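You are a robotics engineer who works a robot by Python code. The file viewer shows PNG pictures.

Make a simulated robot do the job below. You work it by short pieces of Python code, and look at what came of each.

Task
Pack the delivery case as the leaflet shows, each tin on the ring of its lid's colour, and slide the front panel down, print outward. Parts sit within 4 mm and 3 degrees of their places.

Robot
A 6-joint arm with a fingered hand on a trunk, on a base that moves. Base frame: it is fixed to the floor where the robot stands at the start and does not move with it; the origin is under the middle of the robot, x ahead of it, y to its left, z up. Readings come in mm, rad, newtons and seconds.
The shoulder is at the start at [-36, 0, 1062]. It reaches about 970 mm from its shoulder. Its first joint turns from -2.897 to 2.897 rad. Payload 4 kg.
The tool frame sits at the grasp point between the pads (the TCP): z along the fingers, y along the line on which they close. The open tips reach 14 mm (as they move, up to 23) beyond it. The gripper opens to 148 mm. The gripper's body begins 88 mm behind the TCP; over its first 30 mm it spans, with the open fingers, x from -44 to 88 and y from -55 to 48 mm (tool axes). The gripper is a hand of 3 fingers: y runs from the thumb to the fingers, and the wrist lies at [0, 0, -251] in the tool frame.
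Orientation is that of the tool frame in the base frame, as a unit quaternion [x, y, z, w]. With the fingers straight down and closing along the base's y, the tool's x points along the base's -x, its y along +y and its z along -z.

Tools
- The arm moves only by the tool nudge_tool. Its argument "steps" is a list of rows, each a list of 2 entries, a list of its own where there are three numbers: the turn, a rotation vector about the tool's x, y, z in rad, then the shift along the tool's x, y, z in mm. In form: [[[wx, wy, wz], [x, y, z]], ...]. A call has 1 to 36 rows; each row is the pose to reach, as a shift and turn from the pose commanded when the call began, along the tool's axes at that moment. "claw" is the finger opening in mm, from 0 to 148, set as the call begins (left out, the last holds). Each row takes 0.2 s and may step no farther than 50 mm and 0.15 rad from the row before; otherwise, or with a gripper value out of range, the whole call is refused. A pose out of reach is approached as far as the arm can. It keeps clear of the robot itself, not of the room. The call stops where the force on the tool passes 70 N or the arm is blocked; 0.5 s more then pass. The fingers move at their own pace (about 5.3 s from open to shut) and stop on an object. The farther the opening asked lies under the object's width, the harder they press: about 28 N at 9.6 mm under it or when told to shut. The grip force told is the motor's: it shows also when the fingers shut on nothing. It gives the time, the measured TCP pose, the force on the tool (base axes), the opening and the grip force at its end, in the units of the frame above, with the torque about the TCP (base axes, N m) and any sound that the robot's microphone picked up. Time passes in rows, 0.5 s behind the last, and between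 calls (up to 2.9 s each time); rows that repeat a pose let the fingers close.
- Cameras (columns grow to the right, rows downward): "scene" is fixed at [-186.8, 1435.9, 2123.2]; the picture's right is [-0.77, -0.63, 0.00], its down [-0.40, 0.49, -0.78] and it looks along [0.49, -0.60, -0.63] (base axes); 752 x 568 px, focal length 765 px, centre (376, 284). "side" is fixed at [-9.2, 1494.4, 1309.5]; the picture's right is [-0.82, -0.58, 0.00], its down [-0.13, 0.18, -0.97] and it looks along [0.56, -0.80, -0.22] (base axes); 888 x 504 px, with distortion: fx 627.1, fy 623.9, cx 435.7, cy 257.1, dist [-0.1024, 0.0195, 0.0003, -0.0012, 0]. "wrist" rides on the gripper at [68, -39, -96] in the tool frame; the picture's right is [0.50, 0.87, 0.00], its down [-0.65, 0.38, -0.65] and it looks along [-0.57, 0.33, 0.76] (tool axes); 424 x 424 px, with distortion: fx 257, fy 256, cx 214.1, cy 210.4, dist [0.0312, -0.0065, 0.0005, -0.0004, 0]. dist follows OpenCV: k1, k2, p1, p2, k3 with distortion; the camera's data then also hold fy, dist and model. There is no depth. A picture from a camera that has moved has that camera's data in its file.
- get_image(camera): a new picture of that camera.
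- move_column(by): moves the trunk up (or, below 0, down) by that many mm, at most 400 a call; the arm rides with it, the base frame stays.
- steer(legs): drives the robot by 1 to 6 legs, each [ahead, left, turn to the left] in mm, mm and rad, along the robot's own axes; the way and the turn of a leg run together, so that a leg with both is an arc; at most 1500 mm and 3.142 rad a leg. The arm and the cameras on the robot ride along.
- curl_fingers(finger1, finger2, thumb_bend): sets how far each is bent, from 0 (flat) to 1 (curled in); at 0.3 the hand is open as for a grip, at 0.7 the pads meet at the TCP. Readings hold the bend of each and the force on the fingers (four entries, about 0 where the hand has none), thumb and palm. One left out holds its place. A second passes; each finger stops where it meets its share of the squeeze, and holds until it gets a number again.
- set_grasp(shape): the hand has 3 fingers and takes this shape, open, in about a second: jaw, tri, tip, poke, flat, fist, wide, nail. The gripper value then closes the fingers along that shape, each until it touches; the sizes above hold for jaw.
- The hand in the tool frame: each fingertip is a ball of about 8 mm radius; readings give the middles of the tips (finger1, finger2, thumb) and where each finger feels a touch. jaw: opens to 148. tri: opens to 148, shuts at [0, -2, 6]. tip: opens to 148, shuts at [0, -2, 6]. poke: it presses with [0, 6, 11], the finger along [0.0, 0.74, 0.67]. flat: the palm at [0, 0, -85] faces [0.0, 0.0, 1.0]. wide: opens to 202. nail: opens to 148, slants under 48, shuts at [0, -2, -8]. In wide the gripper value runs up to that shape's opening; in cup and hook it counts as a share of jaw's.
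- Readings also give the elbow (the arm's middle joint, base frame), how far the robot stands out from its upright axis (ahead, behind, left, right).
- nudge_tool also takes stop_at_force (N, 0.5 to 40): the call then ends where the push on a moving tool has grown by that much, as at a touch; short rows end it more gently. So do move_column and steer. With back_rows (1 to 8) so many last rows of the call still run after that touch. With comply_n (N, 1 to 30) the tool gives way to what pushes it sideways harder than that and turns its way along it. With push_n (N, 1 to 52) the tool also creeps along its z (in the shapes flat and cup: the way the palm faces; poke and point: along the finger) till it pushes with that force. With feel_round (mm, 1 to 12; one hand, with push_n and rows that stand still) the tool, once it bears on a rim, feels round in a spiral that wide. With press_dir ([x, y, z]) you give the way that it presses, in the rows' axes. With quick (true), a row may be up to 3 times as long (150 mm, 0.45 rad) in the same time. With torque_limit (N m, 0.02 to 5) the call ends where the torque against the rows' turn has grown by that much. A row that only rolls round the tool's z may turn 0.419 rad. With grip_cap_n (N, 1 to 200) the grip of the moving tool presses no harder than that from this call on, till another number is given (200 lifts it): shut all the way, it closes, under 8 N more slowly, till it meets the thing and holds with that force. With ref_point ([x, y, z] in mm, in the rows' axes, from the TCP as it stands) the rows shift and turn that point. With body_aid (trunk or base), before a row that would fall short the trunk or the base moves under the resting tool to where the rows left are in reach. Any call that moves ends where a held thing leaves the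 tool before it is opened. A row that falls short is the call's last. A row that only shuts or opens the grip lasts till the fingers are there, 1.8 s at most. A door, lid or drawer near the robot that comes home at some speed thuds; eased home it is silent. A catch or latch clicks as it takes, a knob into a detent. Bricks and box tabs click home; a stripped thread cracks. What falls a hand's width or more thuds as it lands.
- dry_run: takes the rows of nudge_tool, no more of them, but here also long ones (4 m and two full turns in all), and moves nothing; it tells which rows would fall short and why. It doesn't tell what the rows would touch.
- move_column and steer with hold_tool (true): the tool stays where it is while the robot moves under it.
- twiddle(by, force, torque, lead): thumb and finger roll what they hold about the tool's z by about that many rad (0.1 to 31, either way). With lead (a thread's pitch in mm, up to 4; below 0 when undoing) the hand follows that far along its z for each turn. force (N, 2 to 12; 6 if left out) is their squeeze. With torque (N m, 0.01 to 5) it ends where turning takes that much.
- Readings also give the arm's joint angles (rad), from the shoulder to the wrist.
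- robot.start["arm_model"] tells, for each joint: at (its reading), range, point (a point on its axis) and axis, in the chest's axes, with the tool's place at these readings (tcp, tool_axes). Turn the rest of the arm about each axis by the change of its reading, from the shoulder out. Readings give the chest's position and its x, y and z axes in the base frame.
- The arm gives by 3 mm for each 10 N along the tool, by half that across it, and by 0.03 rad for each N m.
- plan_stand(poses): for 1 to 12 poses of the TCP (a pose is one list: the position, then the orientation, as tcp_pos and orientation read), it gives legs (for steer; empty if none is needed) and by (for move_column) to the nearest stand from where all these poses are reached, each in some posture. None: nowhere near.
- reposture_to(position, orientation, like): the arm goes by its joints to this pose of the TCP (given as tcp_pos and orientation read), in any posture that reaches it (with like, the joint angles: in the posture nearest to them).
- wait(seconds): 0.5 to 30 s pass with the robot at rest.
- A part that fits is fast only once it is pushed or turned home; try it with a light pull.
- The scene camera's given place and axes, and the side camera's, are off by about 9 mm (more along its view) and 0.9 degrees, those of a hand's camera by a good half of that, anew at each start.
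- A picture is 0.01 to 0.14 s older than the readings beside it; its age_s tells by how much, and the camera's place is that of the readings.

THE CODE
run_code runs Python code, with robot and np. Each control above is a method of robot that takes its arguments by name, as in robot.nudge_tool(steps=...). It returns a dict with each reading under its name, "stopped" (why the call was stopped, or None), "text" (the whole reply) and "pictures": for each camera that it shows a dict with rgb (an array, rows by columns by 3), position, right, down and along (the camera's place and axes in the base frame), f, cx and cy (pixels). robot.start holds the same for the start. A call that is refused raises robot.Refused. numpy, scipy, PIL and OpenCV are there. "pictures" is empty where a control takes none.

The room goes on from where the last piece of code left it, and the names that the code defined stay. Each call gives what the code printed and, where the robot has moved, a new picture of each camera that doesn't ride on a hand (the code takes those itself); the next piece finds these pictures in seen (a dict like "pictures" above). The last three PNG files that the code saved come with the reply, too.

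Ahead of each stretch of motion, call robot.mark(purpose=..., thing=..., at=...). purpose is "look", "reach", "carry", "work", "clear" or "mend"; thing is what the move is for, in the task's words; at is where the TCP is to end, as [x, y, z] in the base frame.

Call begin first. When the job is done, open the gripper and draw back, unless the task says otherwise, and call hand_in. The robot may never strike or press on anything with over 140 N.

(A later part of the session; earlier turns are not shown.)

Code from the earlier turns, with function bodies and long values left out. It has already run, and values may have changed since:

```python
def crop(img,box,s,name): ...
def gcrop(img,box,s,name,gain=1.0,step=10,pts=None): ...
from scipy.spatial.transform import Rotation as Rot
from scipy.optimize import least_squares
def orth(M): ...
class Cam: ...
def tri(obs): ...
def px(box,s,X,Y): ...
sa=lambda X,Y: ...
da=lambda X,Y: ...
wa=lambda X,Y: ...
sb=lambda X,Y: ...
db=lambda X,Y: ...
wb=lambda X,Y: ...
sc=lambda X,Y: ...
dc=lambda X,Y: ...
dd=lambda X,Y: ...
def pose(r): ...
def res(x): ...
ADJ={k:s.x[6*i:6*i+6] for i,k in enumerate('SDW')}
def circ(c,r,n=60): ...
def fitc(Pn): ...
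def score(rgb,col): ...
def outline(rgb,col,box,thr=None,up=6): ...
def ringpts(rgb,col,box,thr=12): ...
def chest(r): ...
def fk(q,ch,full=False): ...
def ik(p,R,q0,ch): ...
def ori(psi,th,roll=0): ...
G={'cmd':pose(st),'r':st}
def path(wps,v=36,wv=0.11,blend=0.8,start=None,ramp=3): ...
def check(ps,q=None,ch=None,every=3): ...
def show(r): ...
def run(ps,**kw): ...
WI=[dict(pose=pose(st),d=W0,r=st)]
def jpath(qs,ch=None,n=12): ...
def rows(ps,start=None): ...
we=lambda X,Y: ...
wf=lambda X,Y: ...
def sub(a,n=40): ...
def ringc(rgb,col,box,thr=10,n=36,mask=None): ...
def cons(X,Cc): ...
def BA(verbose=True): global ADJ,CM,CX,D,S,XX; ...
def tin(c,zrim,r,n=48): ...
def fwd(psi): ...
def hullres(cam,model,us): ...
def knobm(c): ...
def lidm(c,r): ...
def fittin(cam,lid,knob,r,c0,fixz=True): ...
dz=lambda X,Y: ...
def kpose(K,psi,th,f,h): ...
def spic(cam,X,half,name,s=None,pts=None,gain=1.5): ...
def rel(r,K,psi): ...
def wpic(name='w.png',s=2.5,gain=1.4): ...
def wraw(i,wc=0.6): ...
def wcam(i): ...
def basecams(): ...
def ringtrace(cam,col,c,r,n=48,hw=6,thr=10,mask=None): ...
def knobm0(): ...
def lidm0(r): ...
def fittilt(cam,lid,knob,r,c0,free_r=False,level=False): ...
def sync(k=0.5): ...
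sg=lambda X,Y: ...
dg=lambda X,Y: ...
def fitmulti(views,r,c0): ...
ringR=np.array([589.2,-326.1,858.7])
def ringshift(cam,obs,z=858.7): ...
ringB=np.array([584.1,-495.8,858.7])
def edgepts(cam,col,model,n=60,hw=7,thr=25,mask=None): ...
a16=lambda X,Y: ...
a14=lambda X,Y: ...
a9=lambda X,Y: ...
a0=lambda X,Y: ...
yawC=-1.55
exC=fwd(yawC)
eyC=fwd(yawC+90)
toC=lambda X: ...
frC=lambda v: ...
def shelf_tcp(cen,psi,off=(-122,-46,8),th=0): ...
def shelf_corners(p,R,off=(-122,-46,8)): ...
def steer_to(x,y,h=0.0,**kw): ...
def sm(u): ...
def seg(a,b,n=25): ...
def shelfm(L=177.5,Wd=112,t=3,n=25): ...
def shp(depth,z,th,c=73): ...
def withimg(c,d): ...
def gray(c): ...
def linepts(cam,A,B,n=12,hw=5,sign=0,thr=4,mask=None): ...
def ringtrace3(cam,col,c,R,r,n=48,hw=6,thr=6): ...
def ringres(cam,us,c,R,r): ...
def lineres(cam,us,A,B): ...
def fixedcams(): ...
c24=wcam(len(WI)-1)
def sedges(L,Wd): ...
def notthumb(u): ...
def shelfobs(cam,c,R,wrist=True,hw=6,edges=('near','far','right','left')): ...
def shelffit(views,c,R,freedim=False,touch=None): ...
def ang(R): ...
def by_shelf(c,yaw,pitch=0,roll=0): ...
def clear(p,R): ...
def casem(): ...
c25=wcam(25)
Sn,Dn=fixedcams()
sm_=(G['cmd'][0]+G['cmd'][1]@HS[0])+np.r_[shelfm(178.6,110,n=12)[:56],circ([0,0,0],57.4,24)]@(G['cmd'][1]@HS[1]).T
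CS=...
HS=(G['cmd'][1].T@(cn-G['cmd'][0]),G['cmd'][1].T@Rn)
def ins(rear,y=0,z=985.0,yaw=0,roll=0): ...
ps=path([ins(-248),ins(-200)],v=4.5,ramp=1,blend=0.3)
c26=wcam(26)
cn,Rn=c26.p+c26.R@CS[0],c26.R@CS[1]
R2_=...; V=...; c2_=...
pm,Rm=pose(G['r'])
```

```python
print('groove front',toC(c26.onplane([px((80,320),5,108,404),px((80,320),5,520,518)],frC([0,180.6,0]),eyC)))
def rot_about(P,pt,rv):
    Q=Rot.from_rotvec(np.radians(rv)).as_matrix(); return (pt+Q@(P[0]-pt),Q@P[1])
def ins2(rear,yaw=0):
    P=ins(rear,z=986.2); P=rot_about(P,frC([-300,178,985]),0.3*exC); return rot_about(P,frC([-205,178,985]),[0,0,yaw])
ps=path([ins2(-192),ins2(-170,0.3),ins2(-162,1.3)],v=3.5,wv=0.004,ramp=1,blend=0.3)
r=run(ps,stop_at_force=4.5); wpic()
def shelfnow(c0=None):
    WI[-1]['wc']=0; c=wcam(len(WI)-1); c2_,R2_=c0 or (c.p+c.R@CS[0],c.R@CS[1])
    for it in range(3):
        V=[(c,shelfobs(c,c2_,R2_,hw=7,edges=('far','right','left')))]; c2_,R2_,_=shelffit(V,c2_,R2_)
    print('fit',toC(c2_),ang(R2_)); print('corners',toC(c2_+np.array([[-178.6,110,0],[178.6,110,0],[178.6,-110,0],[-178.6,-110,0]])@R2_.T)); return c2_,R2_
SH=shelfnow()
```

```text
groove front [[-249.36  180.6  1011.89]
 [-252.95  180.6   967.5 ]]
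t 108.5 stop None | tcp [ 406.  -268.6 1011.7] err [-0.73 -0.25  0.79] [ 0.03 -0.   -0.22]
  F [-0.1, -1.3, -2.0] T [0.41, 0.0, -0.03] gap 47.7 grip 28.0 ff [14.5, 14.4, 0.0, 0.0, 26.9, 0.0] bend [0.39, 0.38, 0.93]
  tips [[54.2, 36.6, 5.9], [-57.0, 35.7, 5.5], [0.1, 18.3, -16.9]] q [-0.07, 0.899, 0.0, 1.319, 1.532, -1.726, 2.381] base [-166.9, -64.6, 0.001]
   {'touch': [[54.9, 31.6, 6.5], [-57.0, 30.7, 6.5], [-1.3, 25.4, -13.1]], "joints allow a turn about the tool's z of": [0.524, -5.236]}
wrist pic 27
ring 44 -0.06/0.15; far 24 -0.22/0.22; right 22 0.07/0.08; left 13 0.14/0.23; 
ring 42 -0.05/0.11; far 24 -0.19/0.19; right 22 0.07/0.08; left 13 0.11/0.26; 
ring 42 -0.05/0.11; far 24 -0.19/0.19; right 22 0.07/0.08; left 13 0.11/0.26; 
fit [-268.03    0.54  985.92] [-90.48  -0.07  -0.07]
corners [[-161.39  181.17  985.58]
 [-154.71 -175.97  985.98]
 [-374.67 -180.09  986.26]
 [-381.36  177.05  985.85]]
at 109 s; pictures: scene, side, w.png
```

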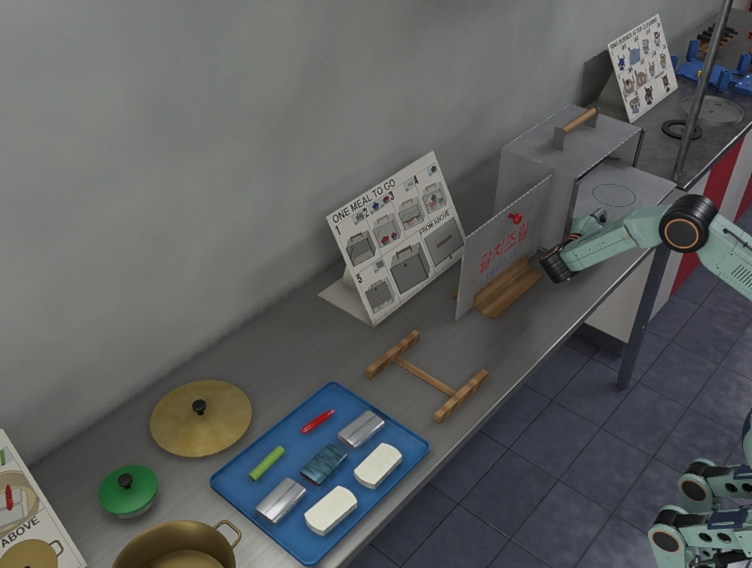

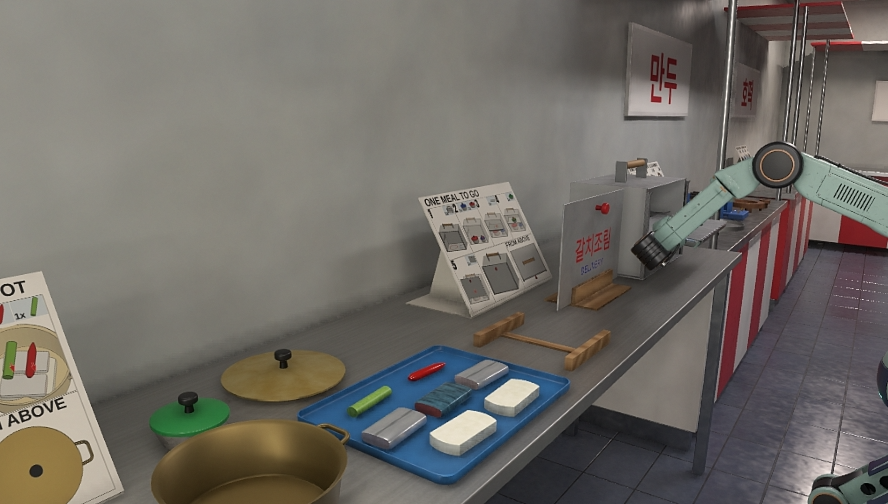

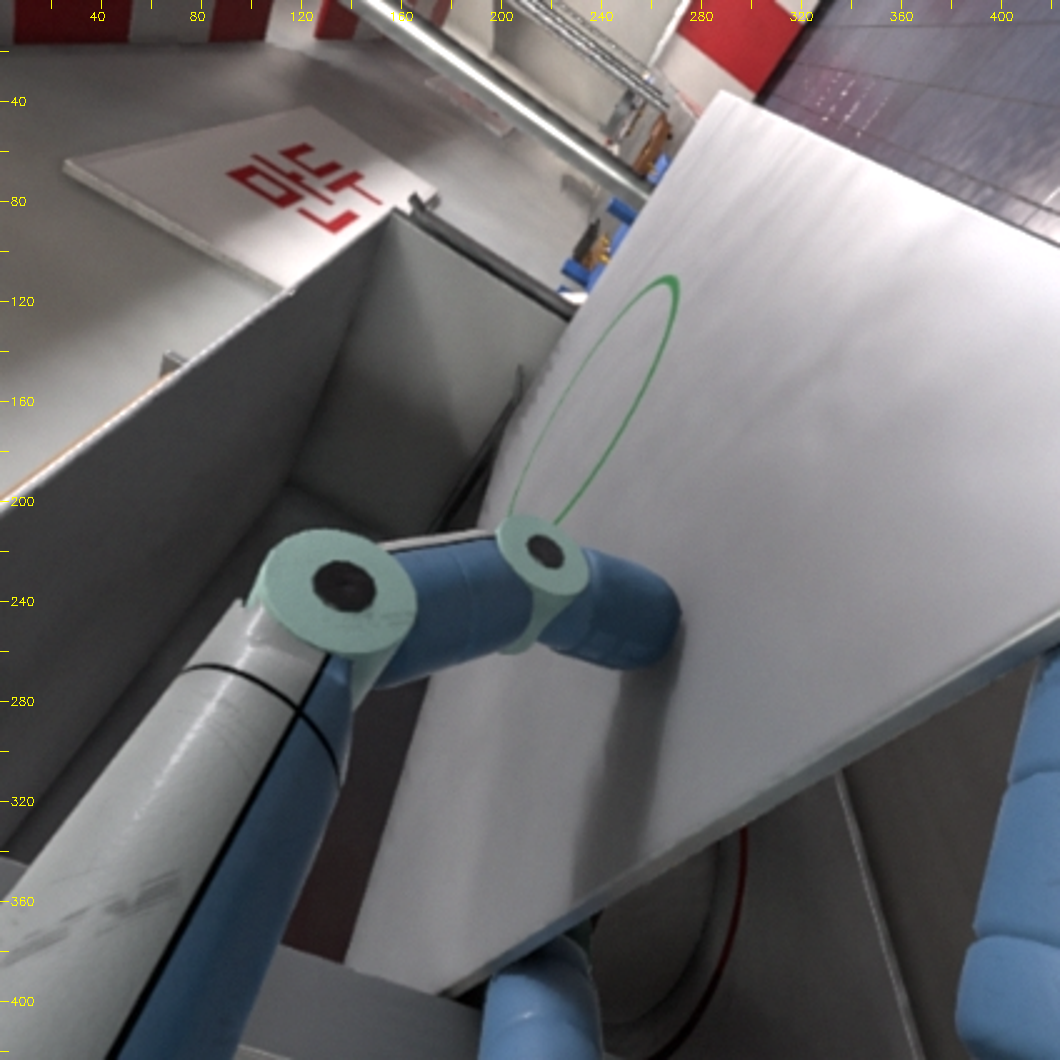

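```python
c=G['cmd']
robot.mark(purpose='clear',thing='shelf',at=(c[0]+[-135,-10,-22]).tolist())
r=robot.curl_fingers(thumb_bend=0.58); G['r']=r; show(r)
r=run([(c[0]+[0,0,-z],c[1]) for z in (1,2.5,4,5.5,7,8.5,10,12,14,16)]); wpic()
SH=shelfnow((SH[0]+[0,0,-4],Rot.from_rotvec(np.radians(-3)*eyC).as_matrix()@SH[1]))
spic('side',frC([-270,0,980]),75,'b.png');
```

```text
t 109.8 stop None | tcp [ 406.  -268.1 1012.1] err [-0.73  0.25  1.19] [-0.05 -0.08 -0.13]
  F [0.0, -0.1, 0.3] T [0.04, -0.08, 0.01] gap 76.3 grip 1.0 ff [1.5, 0.4, 0.0, 0.1, 0.0, 0.1] bend [0.39, 0.38, 0.58]
  tips [[56.4, 34.4, 6.1], [-55.7, 36.3, 6.7], [-0.5, -37.6, 10.0]] q [-0.07, 0.899, 0.0, 1.319, 1.532, -1.726, 2.382] base [-166.9, -64.6, 0.001]
   {'mean force': [-0.01, -0.28, -1.99], 'touch': [[56.0, 27.9, 6.6], [-56.2, 28.3, 8.1], None]}
t: 111.3
tcp_pos: [406.8, -268.1, 1003.9]
orientation: [-0.003, -0.66, 0.751, 0.004]
wrist_force: [0.0, 1.1, -1.0]
wrist_torque: [0.03, -0.07, -0.01]
finger_gap: 72.7
finger_force: 0.8
shape: fingers
bend: [0.41, 0.4, 0.58]
finger forces: [1.5, 0.1, 0.0, 0.0, 0.1, 0.0]
fingertips: [[54.6, 29.4, 6.3], [-54.4, 33.5, 7.0], [0.6, -39.2, 9.4]]
touch: [[54.6, 23.3, 6.8], -, -]
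joint angles: [-0.072, 0.915, 0.0, 1.311, 1.536, -1.728, 2.393]
elbow: [147.7, -42.2, 1200.9]
joints allow a turn about the tool's z of: [0.524, -5.411]
trunk travel left (down, up): [-214.0, 103.0]
robot x, y, heading: [-166.9, -64.6, 0.001]
stands out: [646.0, 305.0, 357.0, 260.0]
chest position: [-231.2, -63.7, 1066.7]
chest axes: [[0.9848, 0.0, -0.1736], [0.0, 1.0, 0.0], [0.1736, -0.0001, 0.9848]]
stopped in row 7: the held thing left the tool; the commanded pose is now the measured one
t 111.3 stop stopped in row 7: the held thing left the tool; the commanded pose is now the measured one | tcp [ 406.8 -268.1 1003.9] err [0. 0. 0.] [0. 0. 0.]
  F [0.0, 1.1, -1.0] T [0.03, -0.07, -0.01] gap 72.7 grip 0.8 ff [1.5, 0.1, 0.0, 0.0, 0.1, 0.0] bend [0.41, 0.4, 0.58]
  tips [[54.6, 29.4, 6.3], [-54.4, 33.5, 7.0], [0.6, -39.2, 9.4]] q [-0.072, 0.915, 0.0, 1.311, 1.536, -1.728, 2.393] base [-166.9, -64.6, 0.001]
   {'touch': [[54.6, 23.3, 6.8], None, None], "joints allow a turn about the tool's z of": [0.524, -5.411], 'stopped in row 7': 'the held thing left the tool; the commanded pose is now the measured one'}
wrist pic 28
ring 16 0.02/0.07; far 24 -0.09/0.21; right 21 0.03/0.07; left 13 -0.06/0.21; 
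ring 40 -0.01/0.08; far 24 -0.15/0.20; right 23 0.05/0.07; left 13 -0.09/0.21; 
ring 41 0.00/0.09; far 24 -0.12/0.15; right 23 0.07/0.07; left 13 -0.11/0.22; 
fit [-268.     -0.2   985.81] [-91.09   0.01  -0.89]
corners [[-159.46  179.28  984.13]
 [-156.58 -177.91  984.07]
 [-376.54 -179.68  987.5 ]
 [-379.43  177.5   987.56]]
b.png side box (602, 152) s 6
at 112 s; pictures: scene, side, w.png, b.png
```

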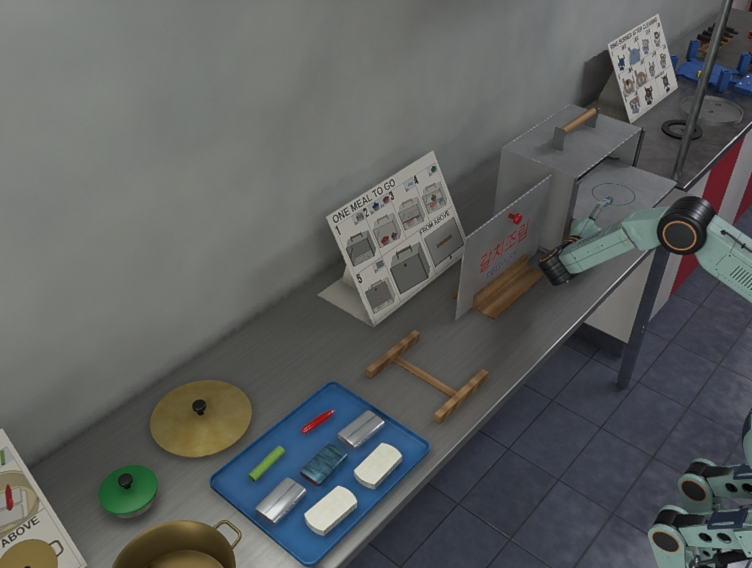

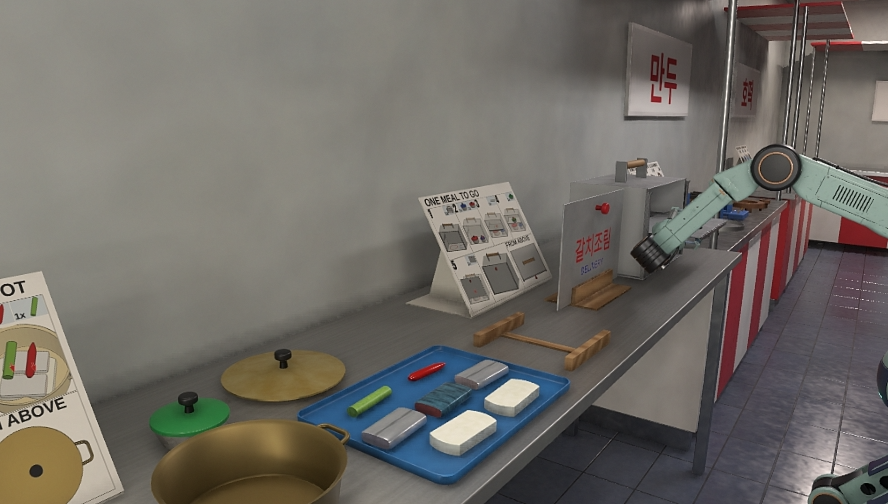

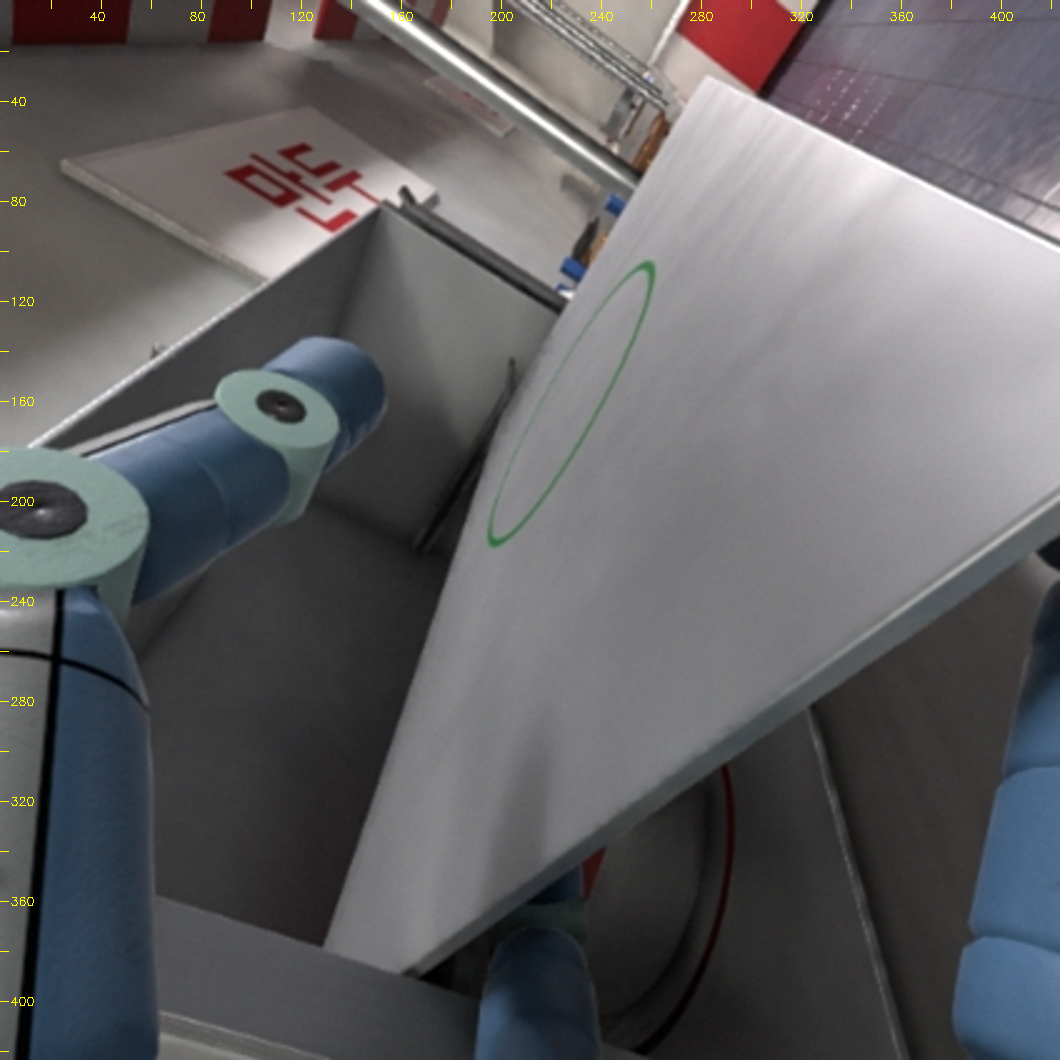

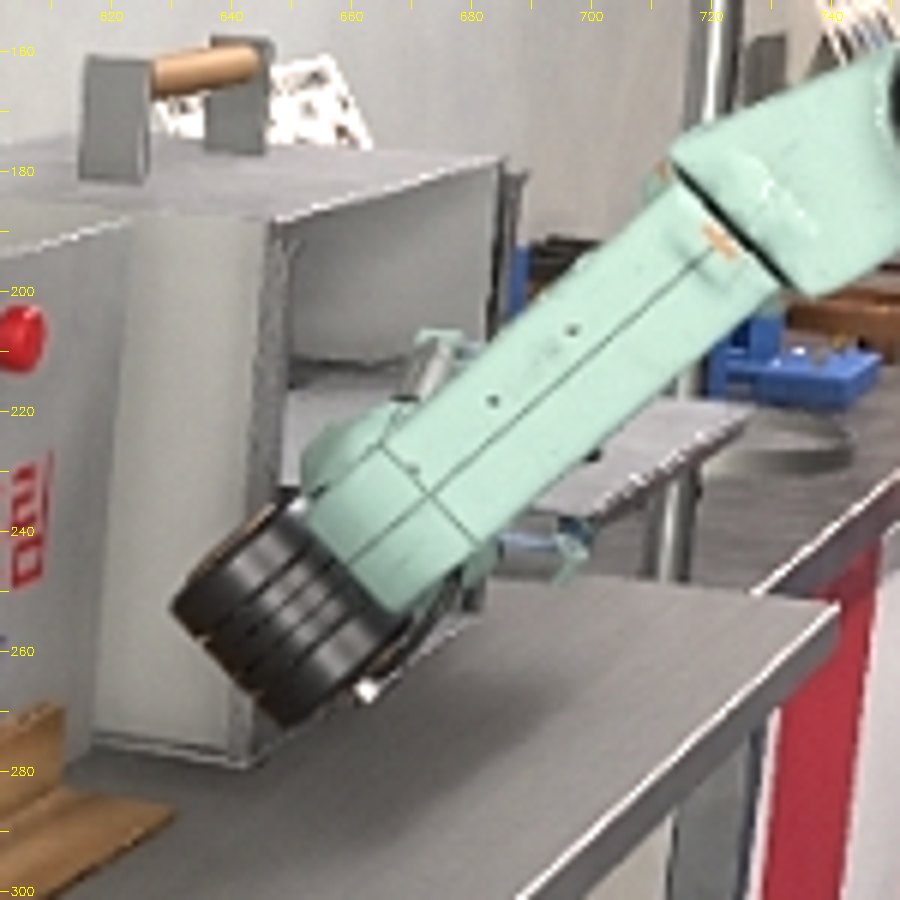

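```python
c=G['cmd']
r=run([(c[0]+[-z*0.04,0,-z],c[1]) for z in (1.5,3,5,7,9,11,13,15,18,22,25,27)]); wpic()
SH=shelfnow((SH[0]+[0,0,-4],Rot.from_rotvec(np.radians(-3.5)*eyC).as_matrix()@SH[1]))
spic('side',frC([-270,0,980]),75,'b.png');
```

```text
t 114.5 stop None | tcp [ 406.1 -268.4  975.9] err [ 0.38 -0.3  -1.  ] [ 0.    0.16 -0.01]
  F [-1.3, -0.1, 0.0] T [0.01, -0.02, 0.0] gap 69.2 grip 0.2 ff [0.0, 0.0, 0.0, 0.0, 0.0, 0.0] bend [0.4, 0.39, 0.57]
  tips [[55.8, 31.4, 5.6], [-55.8, 32.4, 5.9], [-0.1, -31.7, 7.4]] q [-0.072, 0.969, 0.0, 1.29, 1.539, -1.73, 2.424] base [-166.9, -64.6, 0.001]
   {"joints allow a turn about the tool's z of": [0.524, -5.411]}
wrist pic 29
ring 34 -0.01/0.12; far 24 -0.18/0.18; right 21 0.03/0.66; left 13 -0.37/0.37; 
ring 29 0.03/0.16; far 24 -0.10/0.11; right 23 0.28/0.32; left 14 -0.16/0.16; 
ring 28 -0.03/0.17; far 24 -0.13/0.14; right 24 0.08/0.10; left 14 -0.13/0.13; 
fit [-269.3    -1.87  982.86] [-90.71   0.05   2.36]
corners [[-162.01  178.31  987.53]
 [-156.79 -178.85  987.24]
 [-376.58 -182.05  978.18]
 [-381.8   175.11  978.47]]
b.png side box (602, 152) s 6
at 114 s; pictures: scene, side, w.png, b.png
```

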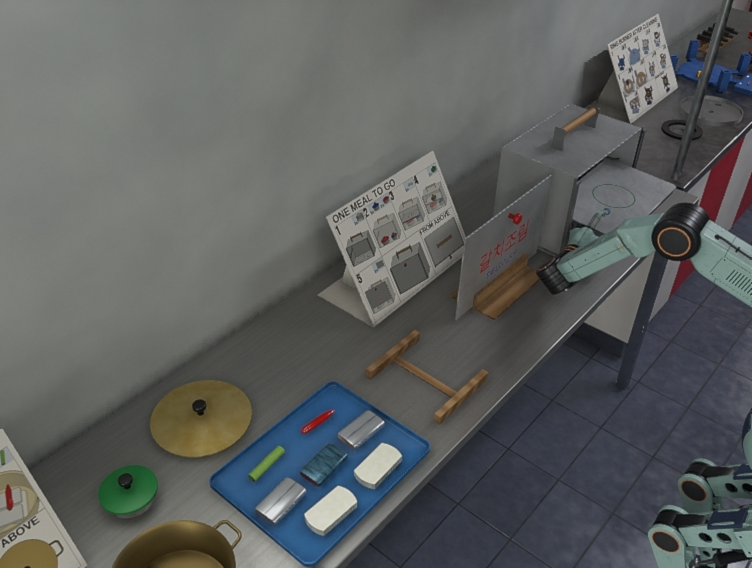

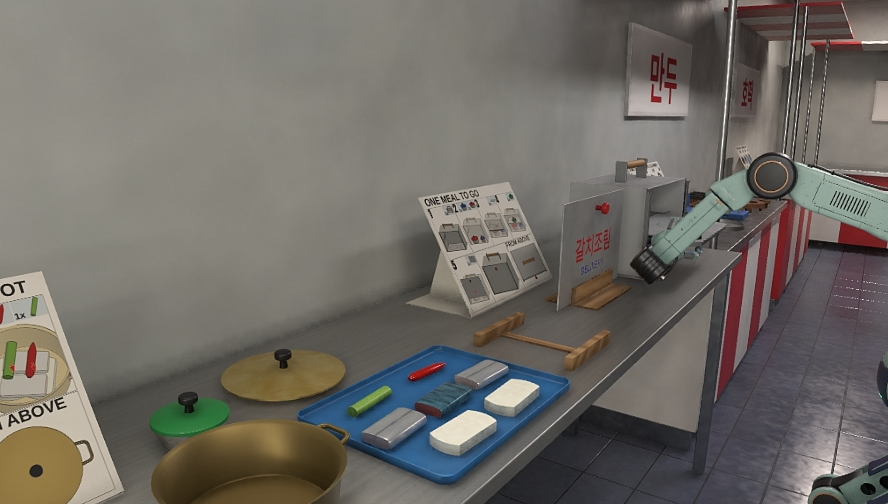

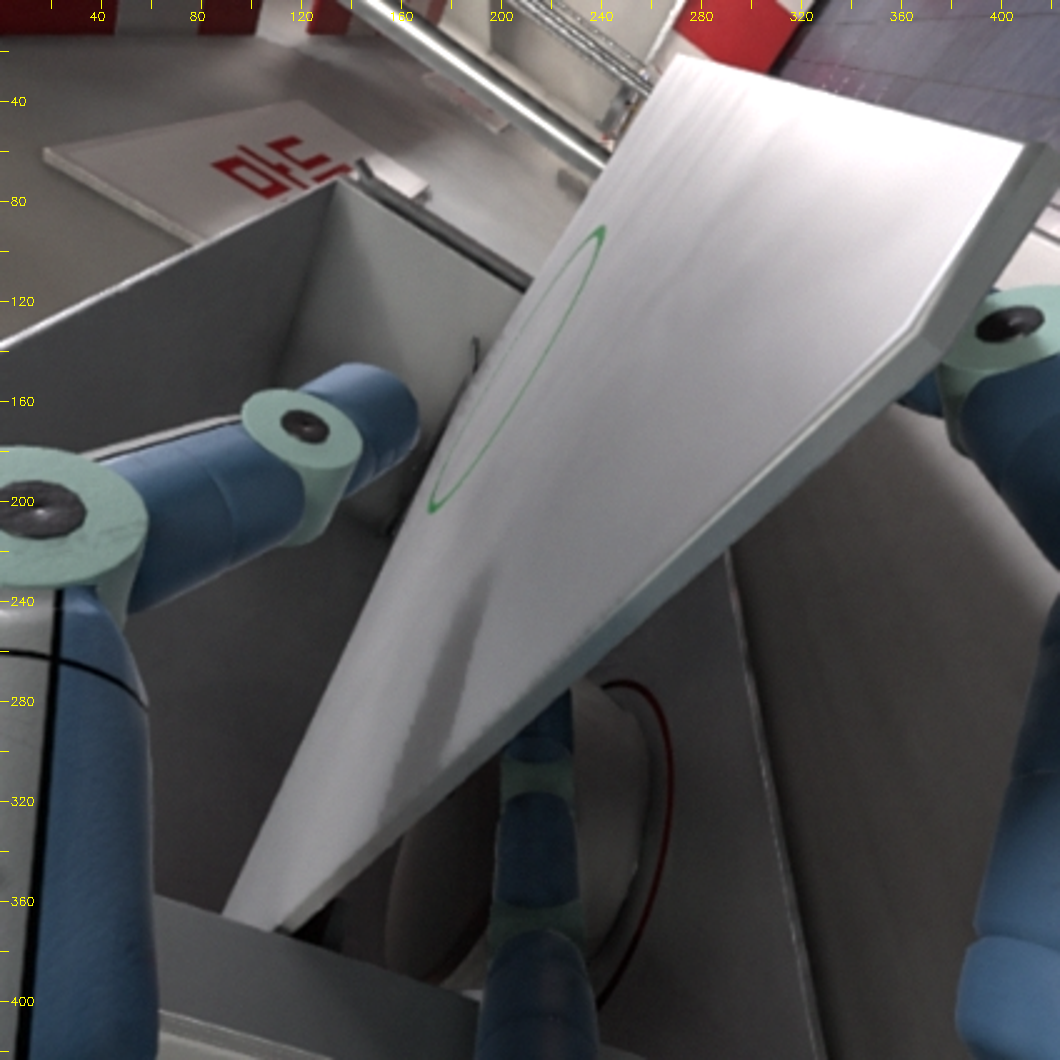

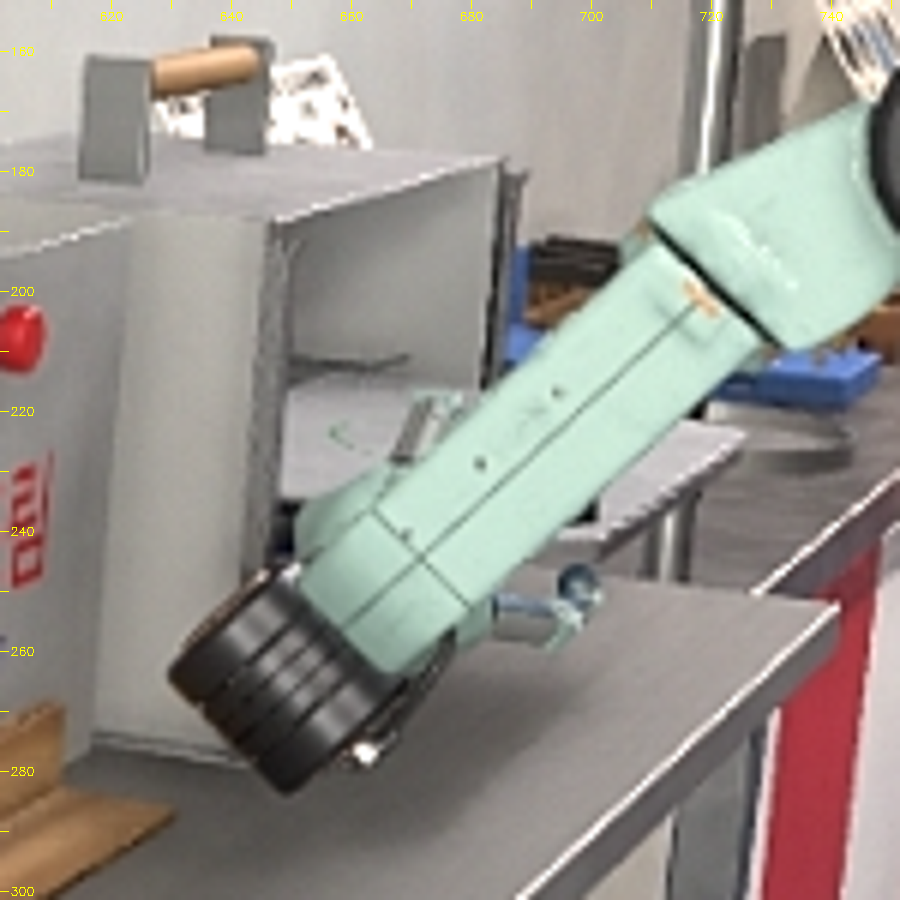

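```python
F2=np.array([-55.8,32.4,5.9])
def pushp(xc,z,psi=-76,th=0,yc=-2):
    R=ori(psi,th); return (frC([xc,yc,z])-R@F2,R)
chS=chest(G['r'])
for psi in (-70,-78,-84):
    for th in (-5,3):
        print(psi,th,[ik(*pushp(xc,970,psi,th),G['r']['joint angles'],chS) for xc in (-402,-229)])
c=G['cmd']; print(ik(c[0]-160*exC,c[1],G['r']['joint angles'],chS))
```

```text
-70 -5 [(array([ 0.28,  0.57,  0.  ,  2.21,  0.96, -1.5 ,  3.  ]), np.float64(2.6457723661130017)), (array([ 0.2 ,  0.79,  0.  ,  1.59,  1.07, -1.33,  2.65]), np.float64(1.2846570408733704e-05))]
-70 3 [(array([ 0.29,  0.48,  0.  ,  2.22,  0.97, -1.32,  2.94]), np.float64(2.2877971480206025e-05)), (array([ 0.21,  0.72,  0.  ,  1.6 ,  1.16, -1.17,  2.57]), np.float64(1.3568854301627505e-05))]
-78 -5 [(array([ 0.22,  0.6 ,  0.  ,  2.12,  1.15, -1.52,  2.93]), np.float64(1.8065067775210337e-05)), (array([ 0.16,  0.84,  0.  ,  1.46,  1.24, -1.4 ,  2.53]), np.float64(8.329023427662367e-06))]
-78 3 [(array([ 0.23,  0.5 ,  0.  ,  2.13,  1.18, -1.35,  2.85]), np.float64(1.914724804522035e-05)), (array([ 0.17,  0.77,  0.  ,  1.47,  1.33, -1.26,  2.45]), np.float64(9.05206740577594e-06))]
-84 -5 [(array([ 0.18,  0.62,  0.  ,  2.04,  1.28, -1.54,  2.86]), np.float64(1.5743098640268234e-05)), (array([ 0.14,  0.89,  0.  ,  1.35,  1.35, -1.46,  2.43]), np.float64(4.741106035023925e-06))]
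-84 3 [(array([ 0.19,  0.53,  0.  ,  2.06,  1.33, -1.38,  2.78]), np.float64(1.6587283101964444e-05)), (array([ 0.15,  0.82,  0.  ,  1.36,  1.45, -1.34,  2.37]), np.float64(5.8123326338483445e-06))]
(array([-0.1 ,  0.73,  0.  ,  1.95,  1.64, -1.74,  2.85]), np.float64(1.1816828790090471e-05))
at 114 s; pictures: none, as the robot has not moved
```

```python
c=G['cmd']; PP=lambda xc,z:pushp(xc,z,-76,3)
robot.mark(purpose='reach',thing='shelf',at=PP(-394,970.5)[0].tolist())
ps=path([(c[0]-165*exC,c[1]),PP(-418,969),PP(-396,970.5)],v=24,blend=0.5)
print(np.array([toC(p+R@F2) for p,R in ps]).round())
dr=robot.dry_run(steps=rows(ps+[PP(-225,977)])); print(dr['text'])
if 'every row' in dr['text']:
    r=run(ps)
    if not r['stopped'] and max(r['finger forces'])<0.5:
        robot.mark(purpose='work',thing='shelf',at=PP(-229,977)[0].tolist())
        r=run(path([PP(-387,970.5),PP(-355,976),PP(-250,976.5)],v=5,ramp=1,blend=0.3),stop_at_force=9)
    wpic(); spic('side',frC([-270,0,980]),75,'b.png'); spic('scene',frC([-200,0,980]),75,'a.png')
```

```text
[[-255.  118.  945.]
 [-267.  118.  945.]
 [-286.  118.  945.]
 [-310.  118.  945.]
 [-333.  118.  945.]
 [-357.  118.  945.]
 [-380.  118.  945.]
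 [-403.  117.  946.]
 [-415.  108.  947.]
 [-416.   89.  951.]
 [-416.   69.  955.]
 [-416.   49.  959.]
 [-417.   29.  963.]
 [-417.   10.  967.]
 [-409.   -0.  969.]
 [-400.   -2.  970.]
 [-396.   -2.  970.]]
every row is in reach
fingertips at the last pose, as now bent (base frame): [[376.0, -426.0, 978.0], [483.0, -399.0, 976.0], [430.0, -417.0, 1041.0]]
t 118.2 stop None | tcp [ 257.  -405.  1002.9] err [-0.93 -0.53 -0.26] [-0.1  -0.3   0.05]
  F [-0.2, -0.2, 0.0] T [0.01, -0.02, -0.02] gap 69.2 grip 0.1 ff [0.0, 0.0, 0.0, 0.0, 0.0, 0.0] bend [0.4, 0.39, 0.57]
  tips [[55.8, 31.4, 5.6], [-55.8, 32.4, 5.9], [-0.1, -31.7, 7.4]] q [0.243, 0.503, 0.0, 2.147, 1.133, -1.339, 2.873] base [-166.9, -64.6, 0.001]
   {"joints allow a turn about the tool's z of": [0.0, -5.76]}
t 124.9 stop None | tcp [ 403.1 -407.2 1010. ] err [-0.78  1.21  0.84] [-0.1  -0.3   0.05]
  F [-0.6, 0.4, -0.7] T [0.01, 0.06, 0.01] gap 69.1 grip 0.2 ff [0.0, 0.5, 0.0, 0.0, 0.0, 0.1] bend [0.4, 0.35, 0.56]
  tips [[55.8, 31.4, 5.6], [-51.3, 57.3, 4.8], [0.6, -32.1, 6.5]] q [0.185, 0.703, 0.0, 1.611, 1.271, -1.25, 2.532] base [-166.9, -64.6, 0.001]
   {'touch': [None, [-59.7, 41.1, -32.3], None], "joints allow a turn about the tool's z of": [0.349, -5.411]}
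wrist pic 30
b.png side box (602, 152) s 6
a.png scene box (516, 113) s 6
at 125 s; pictures: scene, side, w.png, b.png, a.png
```

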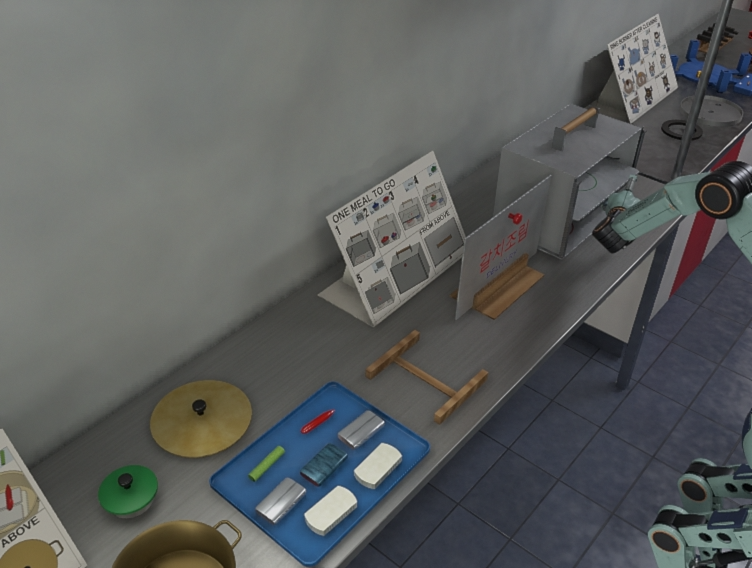

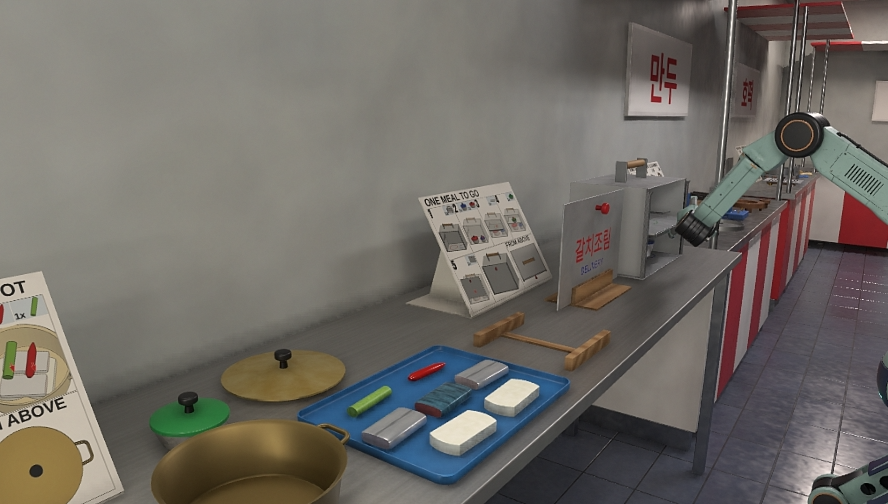

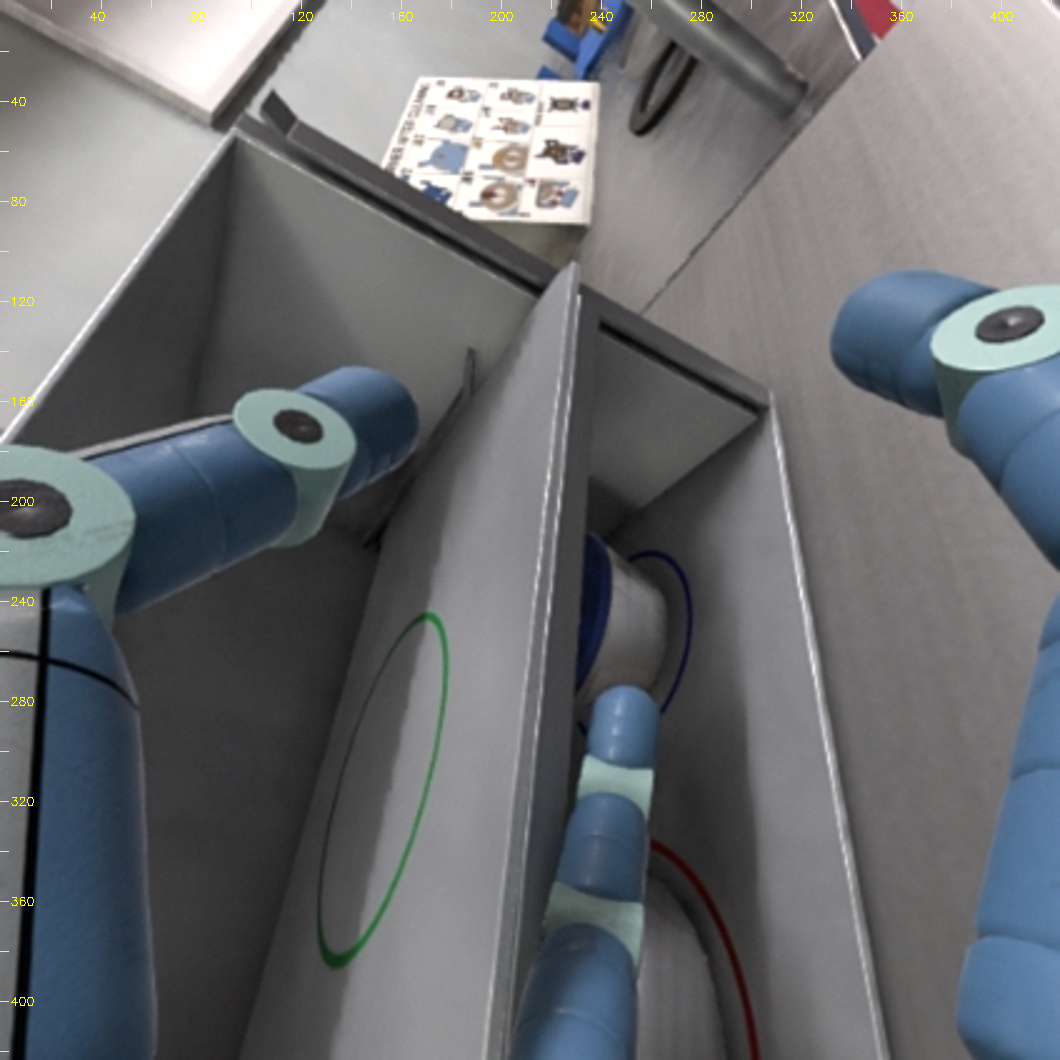

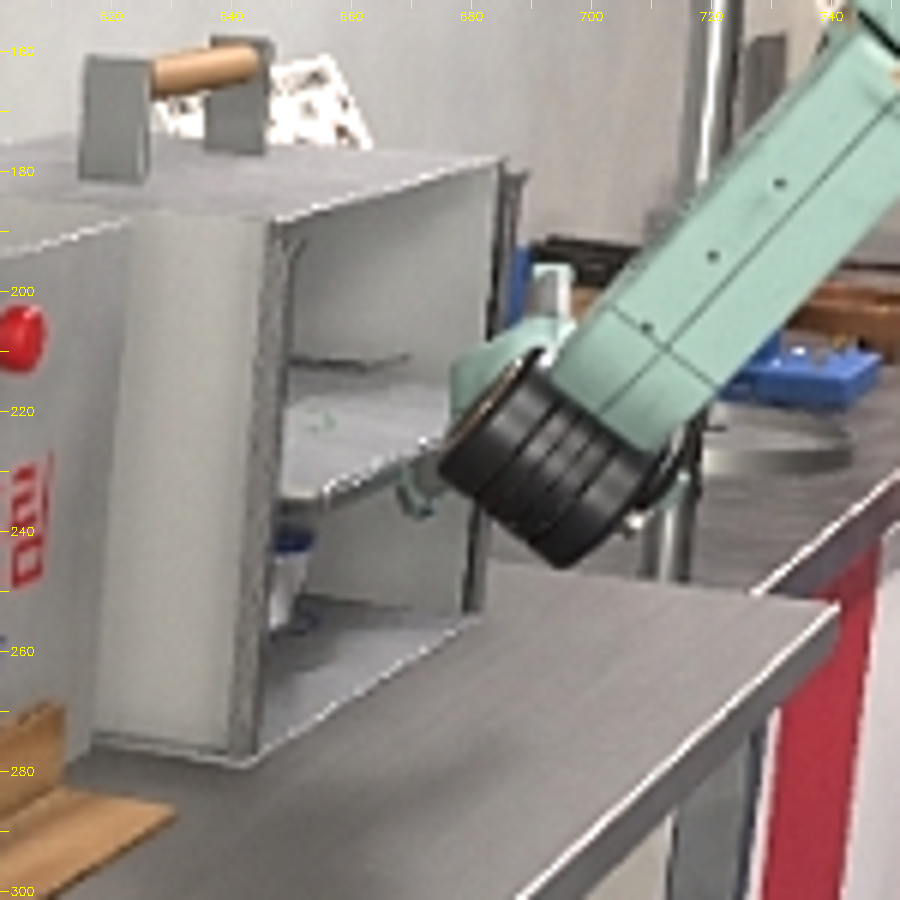

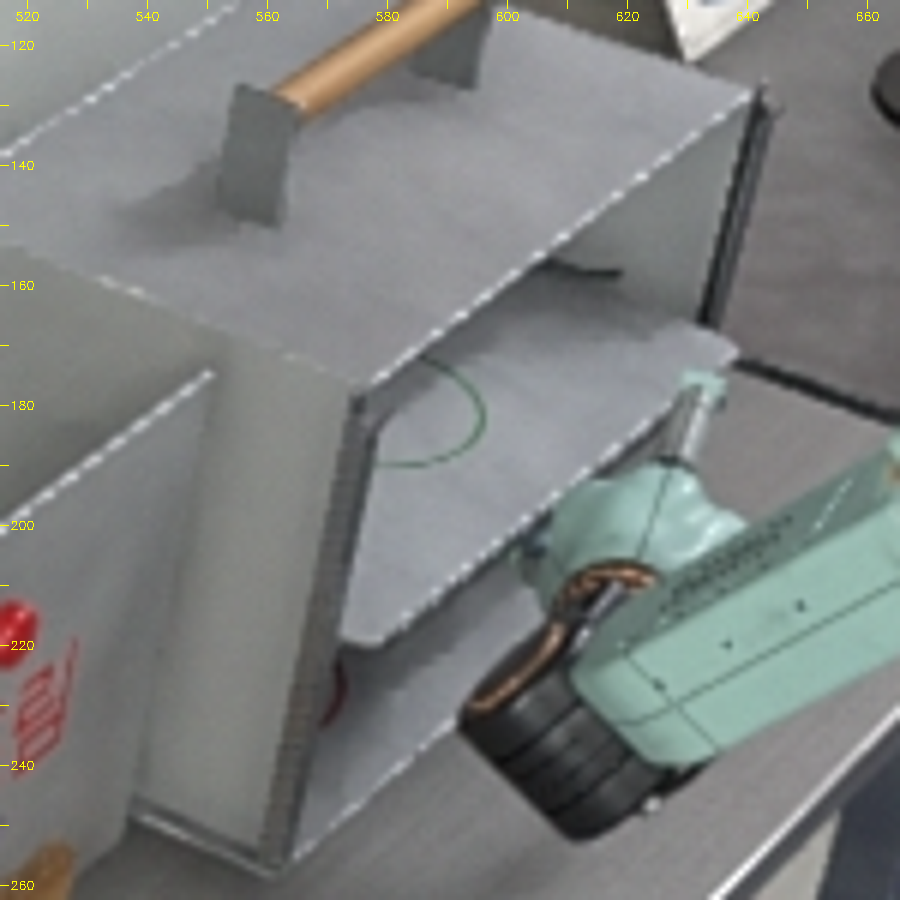

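```python
def ringC(verbose=True):
    WI[-1]['wc']=0.3; c=wcam(len(WI)-1); out={}
    ub=ringtrace(c,'b',ringB,53.7,n=90,hw=6,thr=7); ur=ringtrace(c,'r',ringR,72.8,n=120,hw=6,thr=7)
    ob=[o for o in [(ub,ringB,53.75),(ur,ringR,72.85)] if len(o[0])>4]
    if ob: print('floor rings',len(ub),len(ur),ringshift(c,ob))
    p,w_=ringpts(c.rgb,'g',(0,0,424,424),22); Q=toC(c.onz(p,984.7)); m=(abs(Q[:,1])<75)&(Q[:,0]>-240)&(Q[:,0]<-30)&(c.rgb[p[:,1].astype(int),p[:,0].astype(int),0]<0.7*c.rgb[p[:,1].astype(int),p[:,0].astype(int),1])
    cc=least_squares(lambda x:np.linalg.norm(Q[m,:2]-x,axis=1)-57.4,Q[m,:2].mean(0),loss='cauchy').x; cen=frC([cc[0],cc[1],984.7])
    u=ringtrace(c,'g',cen,57.4,n=72,hw=5,thr=8); sh,e=ringshift(c,[(u,cen,57.4)],984.7); print('green ring',len(u),toC(cen+sh),e); return cen+sh
rg=ringC()
c=G['cmd']
r=run([(c[0]-3*exC+[0,0,1],c[1]),(c[0]-5*exC+[0,0,4],c[1])])
```

```text
floor rings 31 23 (array([-1.25,  0.41, -0.75]), np.float64(0.12338169646627861))
green ring 41 [-148.61   -0.09  984.91] 0.12381050294283788
t 125.7 stop None | tcp [ 398.5 -408.  1013. ] err [-0.38  0.28 -0.16] [-0.1  -0.3   0.05]
  F [-0.9, -0.1, 0.5] T [0.01, -0.01, -0.01] gap 69.1 grip 0.0 ff [0.0, 0.0, 0.0, 0.0, 0.1, 0.0] bend [0.4, 0.35, 0.56]
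  tips [[55.8, 31.4, 5.6], [-50.9, 56.1, 6.1], [0.6, -32.1, 6.5]] q [0.188, 0.688, 0.0, 1.63, 1.269, -1.25, 2.538] base [-166.9, -64.6, 0.001]
   {"joints allow a turn about the tool's z of": [0.349, -5.411]}
at 126 s; pictures: scene, side
```

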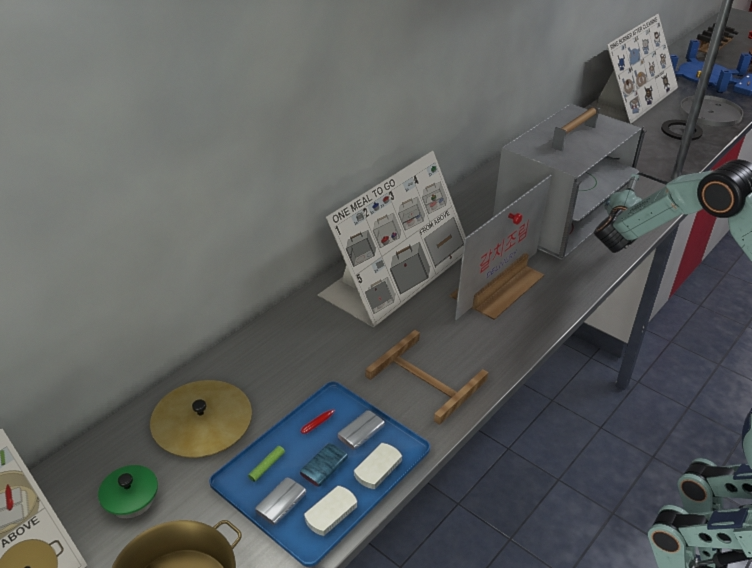

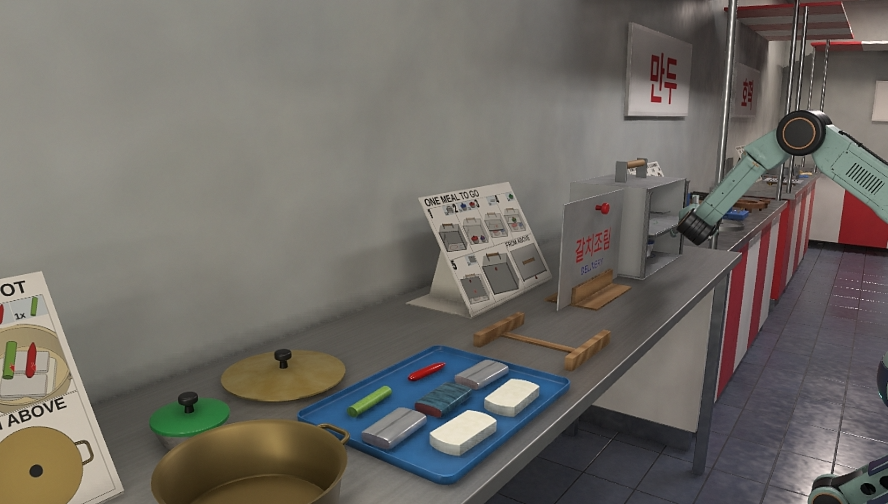

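```python
c=G['cmd']; b0=c[0]-9*exC+[0,0,16]-8*eyC
robot.mark(purpose='work',thing='shelf',at=(b0+42*exC).tolist())
r=run([(c[0]-6*exC+[0,0,1],c[1]),(c[0]-10*exC+[0,0,7]-4*eyC,c[1]),(b0,c[1])])
r=run([(b0+d*exC,c[1]) for d in list(np.arange(3,34,4))+list(np.arange(33,48.1,1.5))],stop_at_force=5); wpic(); rg=ringC()
```

```text
t 126.7 stop None | tcp [ 389.7 -414.9 1030. ] err [0.03 1.13 0.84] [-0.1  -0.3   0.05]
  F [0.7, 0.3, -0.1] T [-0.03, 0.0, 0.04] gap 69.1 grip 0.1 ff [0.0, 0.1, 0.1, 0.0, 0.0, 0.0] bend [0.4, 0.35, 0.56]
  tips [[55.8, 31.4, 5.6], [-50.9, 56.1, 6.1], [0.6, -32.1, 6.5]] q [0.204, 0.641, 0.0, 1.669, 1.258, -1.236, 2.534] base [-166.9, -64.6, 0.001]
   {"joints allow a turn about the tool's z of": [0.349, -5.411]}
t 130.9 stop None | tcp [ 437.1 -417.1 1030.2] err [-0.55  0.23  1.04] [ 0.01  0.12 -0.02]
  F [-3.1, 0.8, -0.3] T [0.04, 0.17, -0.01] gap 69.2 grip 1.0 ff [0.0, 2.6, 0.0, 0.0, 0.0, 0.0] bend [0.4, 0.4, 0.56]
  tips [[55.8, 31.4, 5.6], [-38.1, 51.1, 11.3], [0.6, -32.1, 6.5]] q [0.192, 0.735, 0.0, 1.461, 1.311, -1.211, 2.409] base [-166.9, -64.6, 0.001]
   {'touch': [None, [-47.1, 52.5, 18.6], None], "joints allow a turn about the tool's z of": [0.524, -5.411]}
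wrist pic 31
floor rings 48 22 (array([-1.  , -0.32, -0.32]), np.float64(0.09689967192964073))
green ring 39 [-114.24   -0.85  985.24] 0.12354538791814412
at 131 s; pictures: scene, side, w.png
```

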